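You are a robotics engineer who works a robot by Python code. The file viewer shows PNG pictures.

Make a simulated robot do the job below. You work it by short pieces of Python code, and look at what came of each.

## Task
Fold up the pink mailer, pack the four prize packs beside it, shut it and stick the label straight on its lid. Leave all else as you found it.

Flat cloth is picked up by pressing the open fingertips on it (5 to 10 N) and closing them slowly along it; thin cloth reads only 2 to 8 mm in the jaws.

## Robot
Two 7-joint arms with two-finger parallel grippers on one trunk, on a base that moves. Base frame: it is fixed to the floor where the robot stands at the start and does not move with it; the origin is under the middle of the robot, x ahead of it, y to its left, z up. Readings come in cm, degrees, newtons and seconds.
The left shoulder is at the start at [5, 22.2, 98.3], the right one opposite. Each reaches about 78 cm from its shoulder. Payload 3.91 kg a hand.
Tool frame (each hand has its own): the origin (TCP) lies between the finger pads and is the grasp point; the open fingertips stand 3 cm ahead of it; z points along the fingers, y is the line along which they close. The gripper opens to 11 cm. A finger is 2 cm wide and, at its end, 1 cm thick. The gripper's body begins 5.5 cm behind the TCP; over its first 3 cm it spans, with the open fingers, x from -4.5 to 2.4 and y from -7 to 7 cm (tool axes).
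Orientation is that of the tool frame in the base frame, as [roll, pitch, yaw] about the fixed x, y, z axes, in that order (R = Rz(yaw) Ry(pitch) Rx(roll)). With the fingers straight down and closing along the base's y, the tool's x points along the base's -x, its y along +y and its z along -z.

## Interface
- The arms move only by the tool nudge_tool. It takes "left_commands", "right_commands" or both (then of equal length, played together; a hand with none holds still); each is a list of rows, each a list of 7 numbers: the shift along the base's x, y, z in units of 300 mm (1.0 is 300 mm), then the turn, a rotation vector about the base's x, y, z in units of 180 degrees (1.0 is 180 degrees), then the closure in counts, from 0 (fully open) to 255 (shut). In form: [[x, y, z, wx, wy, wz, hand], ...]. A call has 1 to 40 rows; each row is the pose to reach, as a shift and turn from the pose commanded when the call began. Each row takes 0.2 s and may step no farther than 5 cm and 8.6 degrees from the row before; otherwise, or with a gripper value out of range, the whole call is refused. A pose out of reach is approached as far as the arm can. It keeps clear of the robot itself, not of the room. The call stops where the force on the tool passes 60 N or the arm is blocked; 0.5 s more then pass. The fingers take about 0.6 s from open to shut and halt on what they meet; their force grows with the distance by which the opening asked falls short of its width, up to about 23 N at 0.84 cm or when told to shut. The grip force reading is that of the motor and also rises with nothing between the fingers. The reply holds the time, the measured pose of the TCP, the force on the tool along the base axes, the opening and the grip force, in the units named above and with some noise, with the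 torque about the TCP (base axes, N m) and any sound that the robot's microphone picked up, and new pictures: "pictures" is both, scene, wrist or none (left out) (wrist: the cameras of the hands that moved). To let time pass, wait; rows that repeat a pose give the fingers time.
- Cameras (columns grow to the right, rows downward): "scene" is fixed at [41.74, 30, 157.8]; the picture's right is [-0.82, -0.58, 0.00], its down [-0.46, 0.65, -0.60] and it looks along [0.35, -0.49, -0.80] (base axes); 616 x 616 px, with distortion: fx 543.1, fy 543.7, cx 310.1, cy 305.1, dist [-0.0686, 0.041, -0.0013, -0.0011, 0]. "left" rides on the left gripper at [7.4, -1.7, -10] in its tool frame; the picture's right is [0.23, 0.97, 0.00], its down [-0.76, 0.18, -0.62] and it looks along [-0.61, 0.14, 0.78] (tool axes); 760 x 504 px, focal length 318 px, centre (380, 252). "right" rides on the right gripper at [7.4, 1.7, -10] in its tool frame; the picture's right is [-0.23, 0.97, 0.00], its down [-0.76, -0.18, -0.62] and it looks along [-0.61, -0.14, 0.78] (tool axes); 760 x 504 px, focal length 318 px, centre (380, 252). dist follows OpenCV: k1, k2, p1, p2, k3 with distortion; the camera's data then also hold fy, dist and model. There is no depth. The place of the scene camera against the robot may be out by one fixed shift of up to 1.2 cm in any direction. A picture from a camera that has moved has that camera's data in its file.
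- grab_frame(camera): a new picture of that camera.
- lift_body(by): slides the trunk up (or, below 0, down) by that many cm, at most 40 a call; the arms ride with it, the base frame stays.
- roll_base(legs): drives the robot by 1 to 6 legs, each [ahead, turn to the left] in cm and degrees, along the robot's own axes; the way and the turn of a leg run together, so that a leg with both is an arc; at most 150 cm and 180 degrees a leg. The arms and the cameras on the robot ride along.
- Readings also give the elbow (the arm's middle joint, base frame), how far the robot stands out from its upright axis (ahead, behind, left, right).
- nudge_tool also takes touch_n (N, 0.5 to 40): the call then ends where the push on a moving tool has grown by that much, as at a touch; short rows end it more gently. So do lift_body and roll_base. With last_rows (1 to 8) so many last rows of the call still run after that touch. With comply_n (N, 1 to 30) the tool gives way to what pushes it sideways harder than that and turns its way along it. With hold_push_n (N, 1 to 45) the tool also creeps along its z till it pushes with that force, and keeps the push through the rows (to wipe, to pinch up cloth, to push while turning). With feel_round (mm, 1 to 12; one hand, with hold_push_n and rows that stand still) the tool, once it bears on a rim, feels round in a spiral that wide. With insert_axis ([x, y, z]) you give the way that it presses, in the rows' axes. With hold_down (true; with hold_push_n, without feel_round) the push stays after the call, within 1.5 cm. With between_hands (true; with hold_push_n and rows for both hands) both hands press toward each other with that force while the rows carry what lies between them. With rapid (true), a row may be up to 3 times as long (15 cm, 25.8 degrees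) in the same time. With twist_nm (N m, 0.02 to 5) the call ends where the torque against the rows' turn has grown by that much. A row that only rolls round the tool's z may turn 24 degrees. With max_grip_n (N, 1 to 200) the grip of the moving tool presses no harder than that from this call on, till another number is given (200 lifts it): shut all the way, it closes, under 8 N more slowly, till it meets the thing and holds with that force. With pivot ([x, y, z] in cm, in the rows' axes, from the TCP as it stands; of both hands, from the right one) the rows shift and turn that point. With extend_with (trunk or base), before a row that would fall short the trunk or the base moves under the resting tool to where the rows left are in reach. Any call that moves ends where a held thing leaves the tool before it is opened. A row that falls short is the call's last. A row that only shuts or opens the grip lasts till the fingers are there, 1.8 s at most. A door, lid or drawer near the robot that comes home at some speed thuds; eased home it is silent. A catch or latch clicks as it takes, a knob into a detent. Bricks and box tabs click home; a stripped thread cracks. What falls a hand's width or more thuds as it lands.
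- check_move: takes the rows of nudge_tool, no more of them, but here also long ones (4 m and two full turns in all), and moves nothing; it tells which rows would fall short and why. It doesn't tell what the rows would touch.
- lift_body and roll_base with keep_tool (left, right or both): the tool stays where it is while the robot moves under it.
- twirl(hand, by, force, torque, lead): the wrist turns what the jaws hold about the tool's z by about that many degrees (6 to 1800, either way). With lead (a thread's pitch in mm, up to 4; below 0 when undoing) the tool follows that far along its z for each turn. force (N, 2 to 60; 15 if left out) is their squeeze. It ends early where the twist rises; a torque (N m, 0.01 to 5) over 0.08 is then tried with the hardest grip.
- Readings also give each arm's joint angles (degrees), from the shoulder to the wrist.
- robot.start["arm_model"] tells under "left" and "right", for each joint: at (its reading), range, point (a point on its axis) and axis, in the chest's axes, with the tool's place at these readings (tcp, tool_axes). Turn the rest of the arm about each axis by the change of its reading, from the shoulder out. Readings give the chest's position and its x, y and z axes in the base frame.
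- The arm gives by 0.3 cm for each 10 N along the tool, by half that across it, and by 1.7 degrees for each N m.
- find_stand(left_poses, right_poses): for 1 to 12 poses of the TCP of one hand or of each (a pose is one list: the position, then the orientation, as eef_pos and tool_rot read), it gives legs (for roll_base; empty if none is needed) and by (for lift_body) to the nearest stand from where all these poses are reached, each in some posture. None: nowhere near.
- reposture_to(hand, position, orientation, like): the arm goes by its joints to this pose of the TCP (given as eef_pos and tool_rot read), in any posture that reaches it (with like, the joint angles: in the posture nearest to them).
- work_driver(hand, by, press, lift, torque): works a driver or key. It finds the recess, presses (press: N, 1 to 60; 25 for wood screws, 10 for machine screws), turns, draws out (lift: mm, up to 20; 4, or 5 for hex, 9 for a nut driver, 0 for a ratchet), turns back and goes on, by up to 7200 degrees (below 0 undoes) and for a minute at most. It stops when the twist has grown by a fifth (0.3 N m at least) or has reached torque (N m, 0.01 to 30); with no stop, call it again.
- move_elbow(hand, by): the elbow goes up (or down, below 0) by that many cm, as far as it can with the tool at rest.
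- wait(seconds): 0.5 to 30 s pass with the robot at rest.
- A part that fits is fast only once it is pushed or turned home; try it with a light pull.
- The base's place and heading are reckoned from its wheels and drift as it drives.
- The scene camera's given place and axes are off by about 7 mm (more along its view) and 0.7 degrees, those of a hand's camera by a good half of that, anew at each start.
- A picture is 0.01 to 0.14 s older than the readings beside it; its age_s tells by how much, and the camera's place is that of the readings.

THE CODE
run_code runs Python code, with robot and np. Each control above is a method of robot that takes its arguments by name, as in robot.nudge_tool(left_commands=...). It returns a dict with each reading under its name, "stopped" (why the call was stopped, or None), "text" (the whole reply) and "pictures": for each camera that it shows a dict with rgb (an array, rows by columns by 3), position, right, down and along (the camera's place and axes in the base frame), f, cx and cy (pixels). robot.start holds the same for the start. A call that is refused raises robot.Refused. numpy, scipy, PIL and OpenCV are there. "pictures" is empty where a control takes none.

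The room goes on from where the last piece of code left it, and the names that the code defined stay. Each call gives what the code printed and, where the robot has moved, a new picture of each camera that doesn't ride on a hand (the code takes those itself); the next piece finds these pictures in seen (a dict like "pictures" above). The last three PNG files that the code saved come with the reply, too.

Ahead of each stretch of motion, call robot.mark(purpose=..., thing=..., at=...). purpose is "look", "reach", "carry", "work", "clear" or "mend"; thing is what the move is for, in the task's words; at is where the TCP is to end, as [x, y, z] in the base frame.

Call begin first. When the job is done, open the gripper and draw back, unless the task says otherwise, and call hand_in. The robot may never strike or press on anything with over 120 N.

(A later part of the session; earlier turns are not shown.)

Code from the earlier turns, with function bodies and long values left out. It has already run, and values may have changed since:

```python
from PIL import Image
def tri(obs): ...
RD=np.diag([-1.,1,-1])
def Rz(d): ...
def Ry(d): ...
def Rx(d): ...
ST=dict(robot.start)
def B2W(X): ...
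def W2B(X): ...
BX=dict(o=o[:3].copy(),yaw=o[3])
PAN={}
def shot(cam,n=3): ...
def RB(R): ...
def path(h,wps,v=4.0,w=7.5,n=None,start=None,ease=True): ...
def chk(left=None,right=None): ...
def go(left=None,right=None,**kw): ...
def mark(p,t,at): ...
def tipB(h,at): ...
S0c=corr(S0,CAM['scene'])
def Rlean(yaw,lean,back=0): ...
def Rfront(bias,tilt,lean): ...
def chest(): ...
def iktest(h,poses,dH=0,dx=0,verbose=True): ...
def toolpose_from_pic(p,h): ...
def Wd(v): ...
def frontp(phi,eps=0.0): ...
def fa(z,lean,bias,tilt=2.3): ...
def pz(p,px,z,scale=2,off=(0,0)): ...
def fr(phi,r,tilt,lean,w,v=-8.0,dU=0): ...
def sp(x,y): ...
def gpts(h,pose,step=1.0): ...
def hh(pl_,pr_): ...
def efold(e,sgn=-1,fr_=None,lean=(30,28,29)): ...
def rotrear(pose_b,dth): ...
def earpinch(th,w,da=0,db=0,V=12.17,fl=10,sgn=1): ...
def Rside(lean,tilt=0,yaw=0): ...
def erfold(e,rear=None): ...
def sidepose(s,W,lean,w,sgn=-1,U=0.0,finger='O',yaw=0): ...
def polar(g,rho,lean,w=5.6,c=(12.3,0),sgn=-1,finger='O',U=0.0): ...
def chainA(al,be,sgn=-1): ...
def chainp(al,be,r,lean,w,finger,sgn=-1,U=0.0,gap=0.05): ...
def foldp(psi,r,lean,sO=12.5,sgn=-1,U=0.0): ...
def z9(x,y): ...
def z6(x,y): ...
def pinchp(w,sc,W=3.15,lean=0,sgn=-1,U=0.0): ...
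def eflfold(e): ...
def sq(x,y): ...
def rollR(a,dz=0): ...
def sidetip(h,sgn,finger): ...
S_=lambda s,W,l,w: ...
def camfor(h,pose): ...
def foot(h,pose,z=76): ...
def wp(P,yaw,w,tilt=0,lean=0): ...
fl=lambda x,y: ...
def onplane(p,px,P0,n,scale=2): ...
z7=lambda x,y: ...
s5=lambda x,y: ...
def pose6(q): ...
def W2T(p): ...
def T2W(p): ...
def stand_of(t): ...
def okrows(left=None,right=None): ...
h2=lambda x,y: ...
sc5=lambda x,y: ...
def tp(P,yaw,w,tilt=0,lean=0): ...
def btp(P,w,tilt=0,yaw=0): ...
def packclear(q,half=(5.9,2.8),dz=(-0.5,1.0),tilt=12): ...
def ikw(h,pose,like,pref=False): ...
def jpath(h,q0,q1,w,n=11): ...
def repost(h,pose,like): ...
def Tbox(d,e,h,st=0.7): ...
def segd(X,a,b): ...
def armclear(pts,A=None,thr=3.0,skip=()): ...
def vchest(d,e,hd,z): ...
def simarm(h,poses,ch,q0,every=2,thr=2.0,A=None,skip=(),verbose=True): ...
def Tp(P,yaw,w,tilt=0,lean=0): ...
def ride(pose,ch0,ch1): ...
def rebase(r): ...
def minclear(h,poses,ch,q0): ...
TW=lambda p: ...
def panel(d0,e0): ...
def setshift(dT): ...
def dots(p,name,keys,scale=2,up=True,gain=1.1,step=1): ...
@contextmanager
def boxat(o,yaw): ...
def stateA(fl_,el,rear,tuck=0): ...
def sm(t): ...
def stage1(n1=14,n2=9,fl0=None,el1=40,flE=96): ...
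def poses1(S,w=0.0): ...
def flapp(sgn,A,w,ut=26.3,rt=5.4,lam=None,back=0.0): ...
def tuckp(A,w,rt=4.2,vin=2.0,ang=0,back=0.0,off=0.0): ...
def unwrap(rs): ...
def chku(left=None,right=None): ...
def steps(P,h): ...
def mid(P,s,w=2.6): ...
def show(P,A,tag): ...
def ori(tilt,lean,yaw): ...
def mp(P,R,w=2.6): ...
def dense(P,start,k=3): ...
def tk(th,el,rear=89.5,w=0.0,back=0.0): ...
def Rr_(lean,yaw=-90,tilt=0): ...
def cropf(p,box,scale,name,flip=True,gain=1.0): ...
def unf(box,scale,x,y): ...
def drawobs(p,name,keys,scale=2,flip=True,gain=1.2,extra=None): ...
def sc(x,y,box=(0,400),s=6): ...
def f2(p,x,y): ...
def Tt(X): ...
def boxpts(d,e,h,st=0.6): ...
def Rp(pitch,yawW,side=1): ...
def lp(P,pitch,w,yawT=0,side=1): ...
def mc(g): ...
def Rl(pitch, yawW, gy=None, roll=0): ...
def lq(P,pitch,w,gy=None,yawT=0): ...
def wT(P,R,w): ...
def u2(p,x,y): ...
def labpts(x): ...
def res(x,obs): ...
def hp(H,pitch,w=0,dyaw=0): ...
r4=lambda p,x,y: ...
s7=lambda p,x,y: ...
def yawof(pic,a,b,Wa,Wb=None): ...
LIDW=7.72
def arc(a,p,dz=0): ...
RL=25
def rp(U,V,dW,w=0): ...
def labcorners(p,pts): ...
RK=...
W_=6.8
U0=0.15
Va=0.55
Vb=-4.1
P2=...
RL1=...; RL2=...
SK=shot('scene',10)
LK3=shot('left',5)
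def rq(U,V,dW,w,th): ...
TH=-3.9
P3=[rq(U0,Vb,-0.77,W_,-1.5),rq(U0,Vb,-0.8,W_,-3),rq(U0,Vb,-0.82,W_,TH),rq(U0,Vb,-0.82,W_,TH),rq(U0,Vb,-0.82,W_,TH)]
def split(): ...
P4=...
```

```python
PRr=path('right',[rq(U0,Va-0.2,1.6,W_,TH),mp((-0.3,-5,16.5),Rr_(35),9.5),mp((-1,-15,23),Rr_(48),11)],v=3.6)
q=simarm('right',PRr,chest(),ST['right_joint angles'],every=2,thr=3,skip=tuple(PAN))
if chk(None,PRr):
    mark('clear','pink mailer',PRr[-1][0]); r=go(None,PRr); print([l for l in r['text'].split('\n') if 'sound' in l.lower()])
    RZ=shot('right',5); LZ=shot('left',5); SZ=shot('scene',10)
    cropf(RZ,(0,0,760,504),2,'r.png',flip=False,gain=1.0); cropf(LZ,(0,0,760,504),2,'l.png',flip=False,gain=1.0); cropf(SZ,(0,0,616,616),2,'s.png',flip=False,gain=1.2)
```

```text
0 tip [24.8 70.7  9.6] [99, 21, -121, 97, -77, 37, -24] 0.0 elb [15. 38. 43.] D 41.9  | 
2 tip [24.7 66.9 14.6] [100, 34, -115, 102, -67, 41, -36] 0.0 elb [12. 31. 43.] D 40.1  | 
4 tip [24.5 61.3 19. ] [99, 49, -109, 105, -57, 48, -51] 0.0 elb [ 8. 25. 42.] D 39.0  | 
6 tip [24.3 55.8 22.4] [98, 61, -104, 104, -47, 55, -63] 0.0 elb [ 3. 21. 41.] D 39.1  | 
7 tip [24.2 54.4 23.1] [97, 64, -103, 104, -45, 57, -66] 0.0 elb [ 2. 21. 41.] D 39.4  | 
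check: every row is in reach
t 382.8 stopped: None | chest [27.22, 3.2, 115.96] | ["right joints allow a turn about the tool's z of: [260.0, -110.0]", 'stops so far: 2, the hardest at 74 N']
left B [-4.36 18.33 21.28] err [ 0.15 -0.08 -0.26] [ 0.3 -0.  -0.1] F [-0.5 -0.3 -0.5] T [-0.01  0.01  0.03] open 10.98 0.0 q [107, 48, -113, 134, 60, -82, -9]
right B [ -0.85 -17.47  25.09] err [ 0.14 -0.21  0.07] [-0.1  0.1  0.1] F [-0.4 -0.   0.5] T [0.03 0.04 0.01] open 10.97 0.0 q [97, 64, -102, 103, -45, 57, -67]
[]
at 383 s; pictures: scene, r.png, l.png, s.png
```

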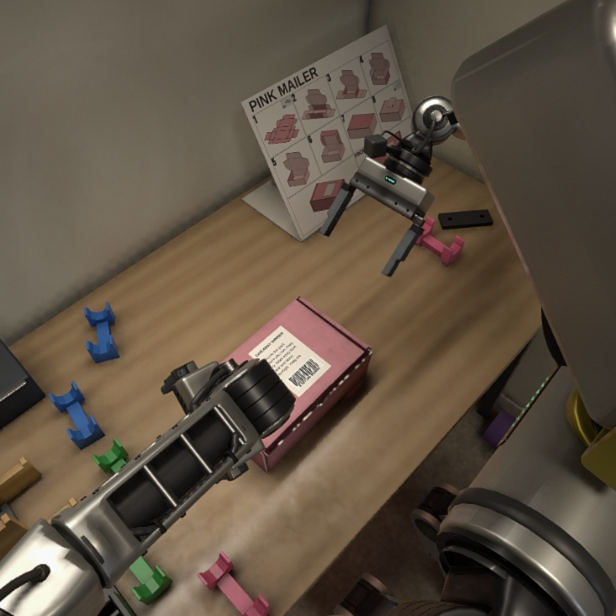

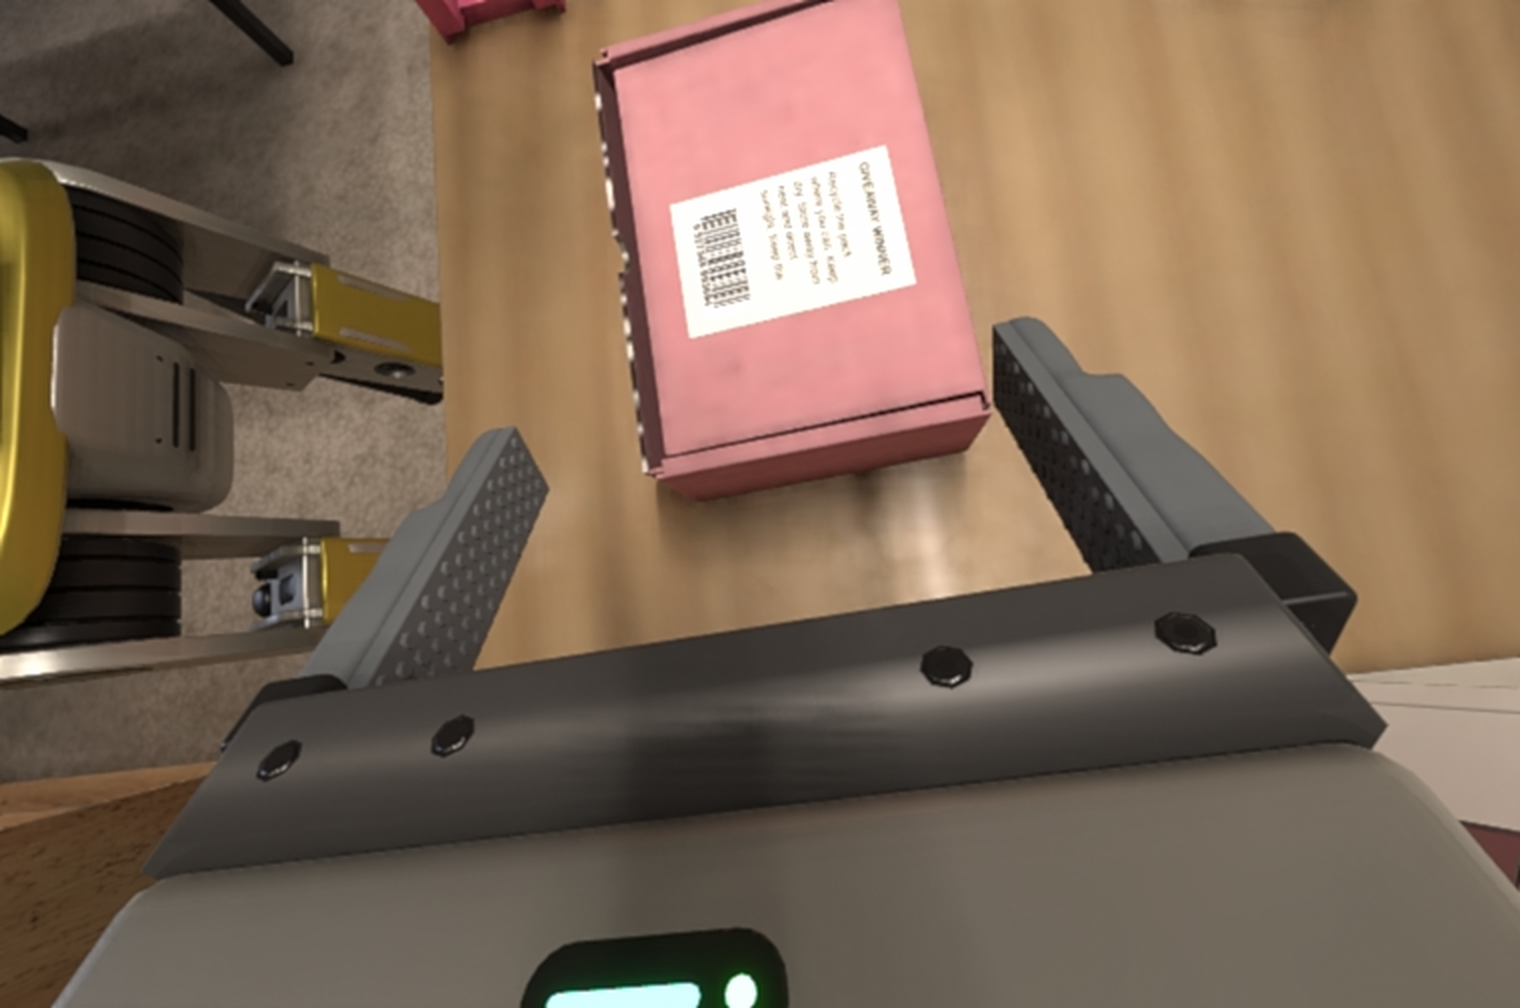

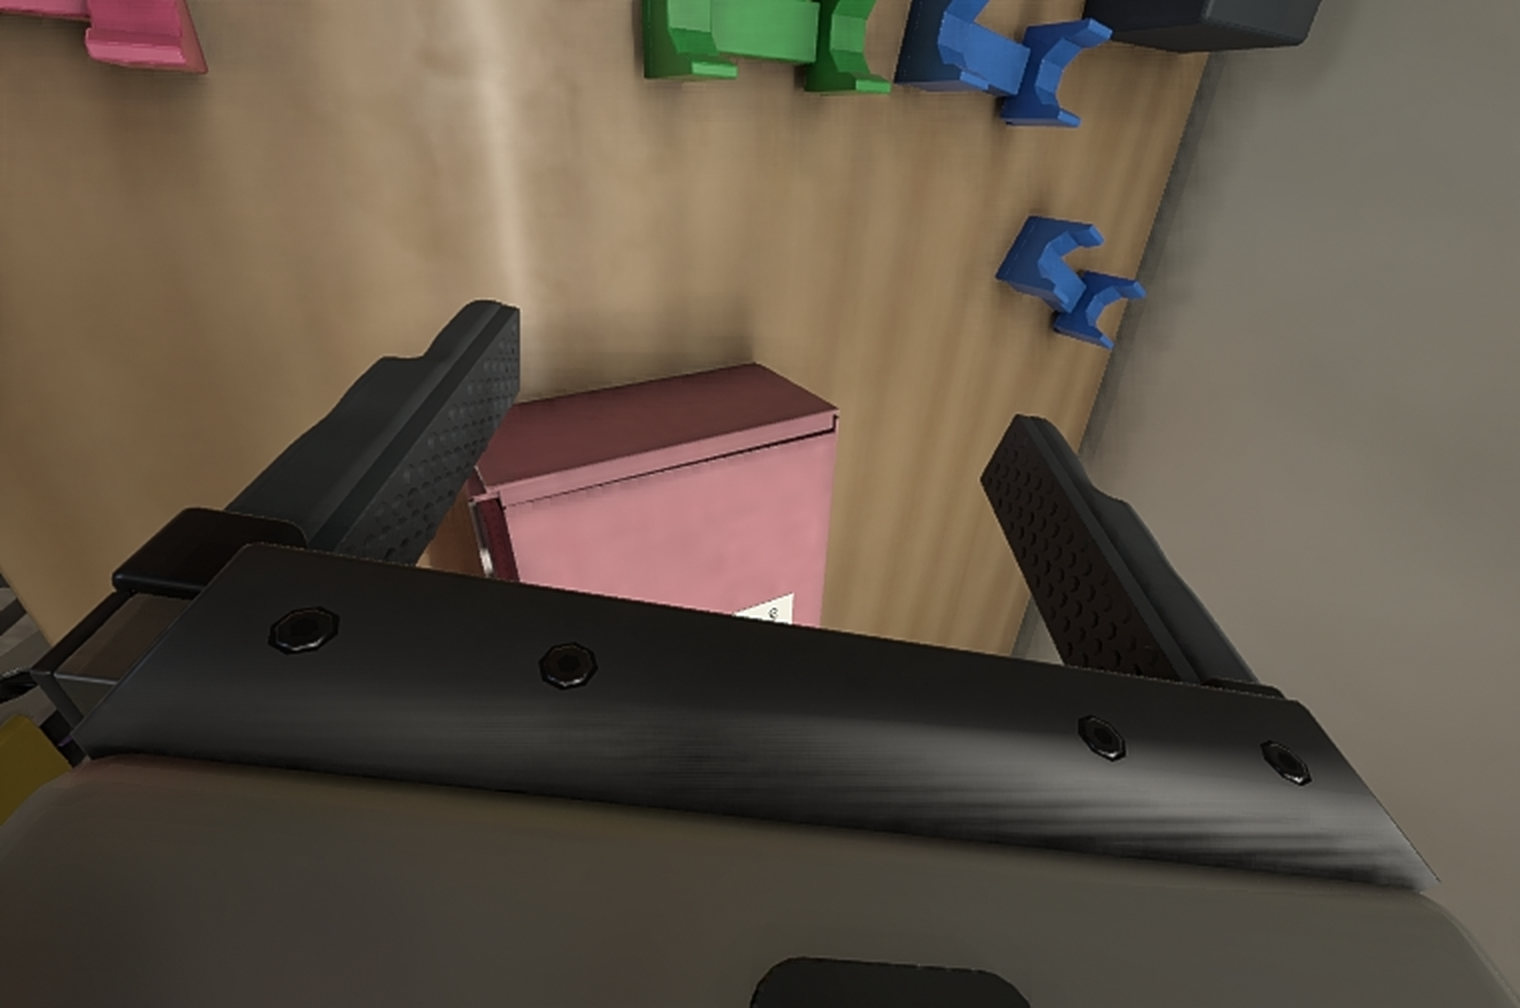

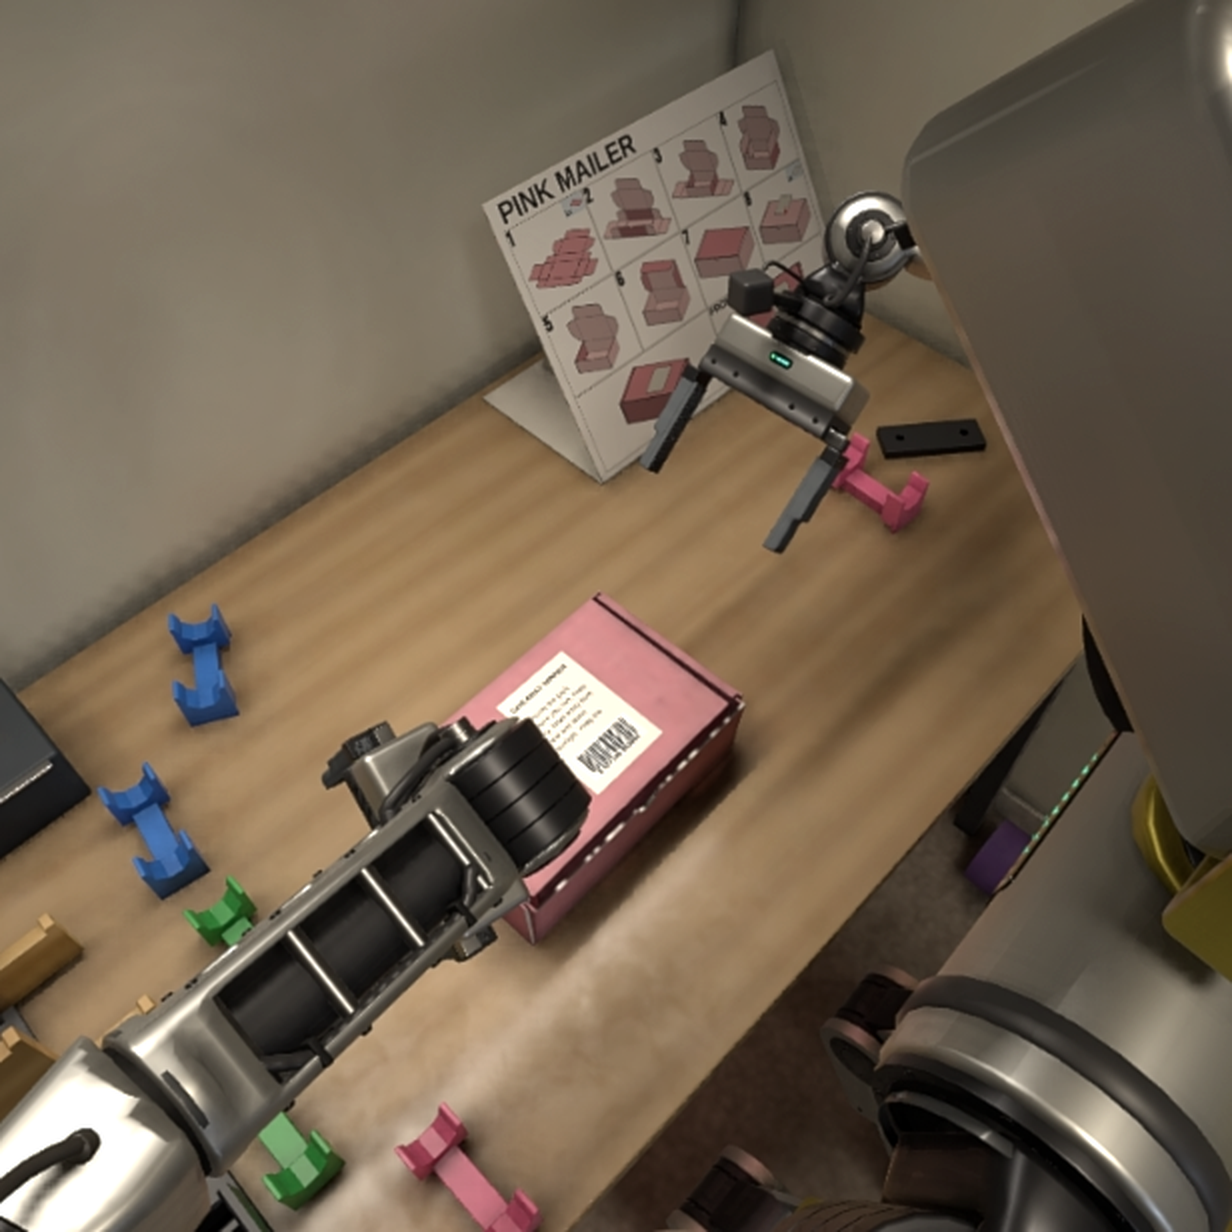

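```python
a=yawof(RZ,u2(RZ,886,145),u2(RZ,916,284),7.9)[0]; a2=yawof(RZ,u2(RZ,670,206),u2(RZ,690,338),7.6)[0]
b=yawof(RZ,u2(RZ,897,0),u2(RZ,985,392),7.9)[0]; c_=yawof(RZ,u2(RZ,614,71),u2(RZ,665,456),7.5)[0]
print('label',a,a2,'lid',b,c_)
print(labcorners(RZ,dict(FL=(886,145),FR=(916,284),NL=(670,206),NR=(690,338),lidNL=(614,71),lidNR=(665,456),lidFR=(985,392))))
A0=np.clip(S0c['rgb'].astype(float)*1.2,0,255).astype(np.uint8); A1=np.clip(SZ['rgb'].astype(float)*1.2,0,255).astype(np.uint8)
Image.fromarray(np.hstack([A0,A1])).resize((1848,924),Image.BICUBIC).save('cmp.png')
```

```text
label 0.21 0.55 lid -0.03 0.17
{'FL': [5.89, 2.01], 'FR': [5.91, -5.55], 'NL': [-5.39, 1.67], 'NR': [-5.32, -5.75], 'lidNL': [-7.45, 10.55], 'lidNR': [-7.38, -11.49], 'lidFR': [7.9, -11.43]}
at 383 s; pictures: cmp.png
```

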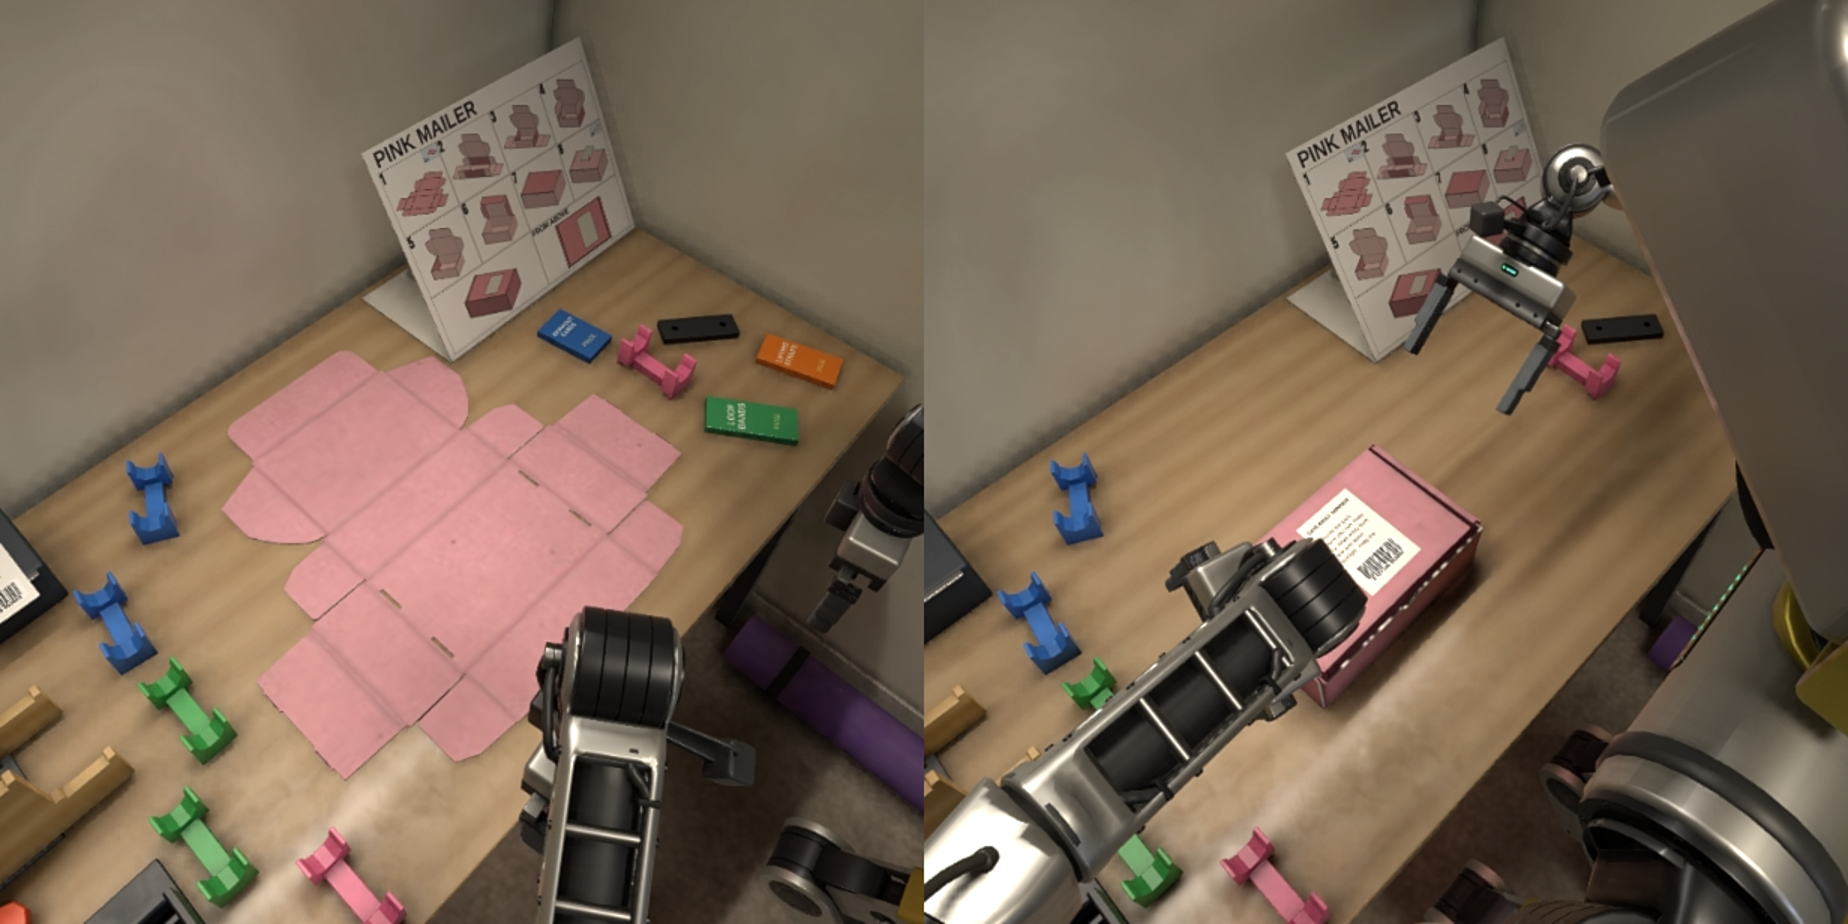

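Request:
hand_in()

```text
Handed in.
```

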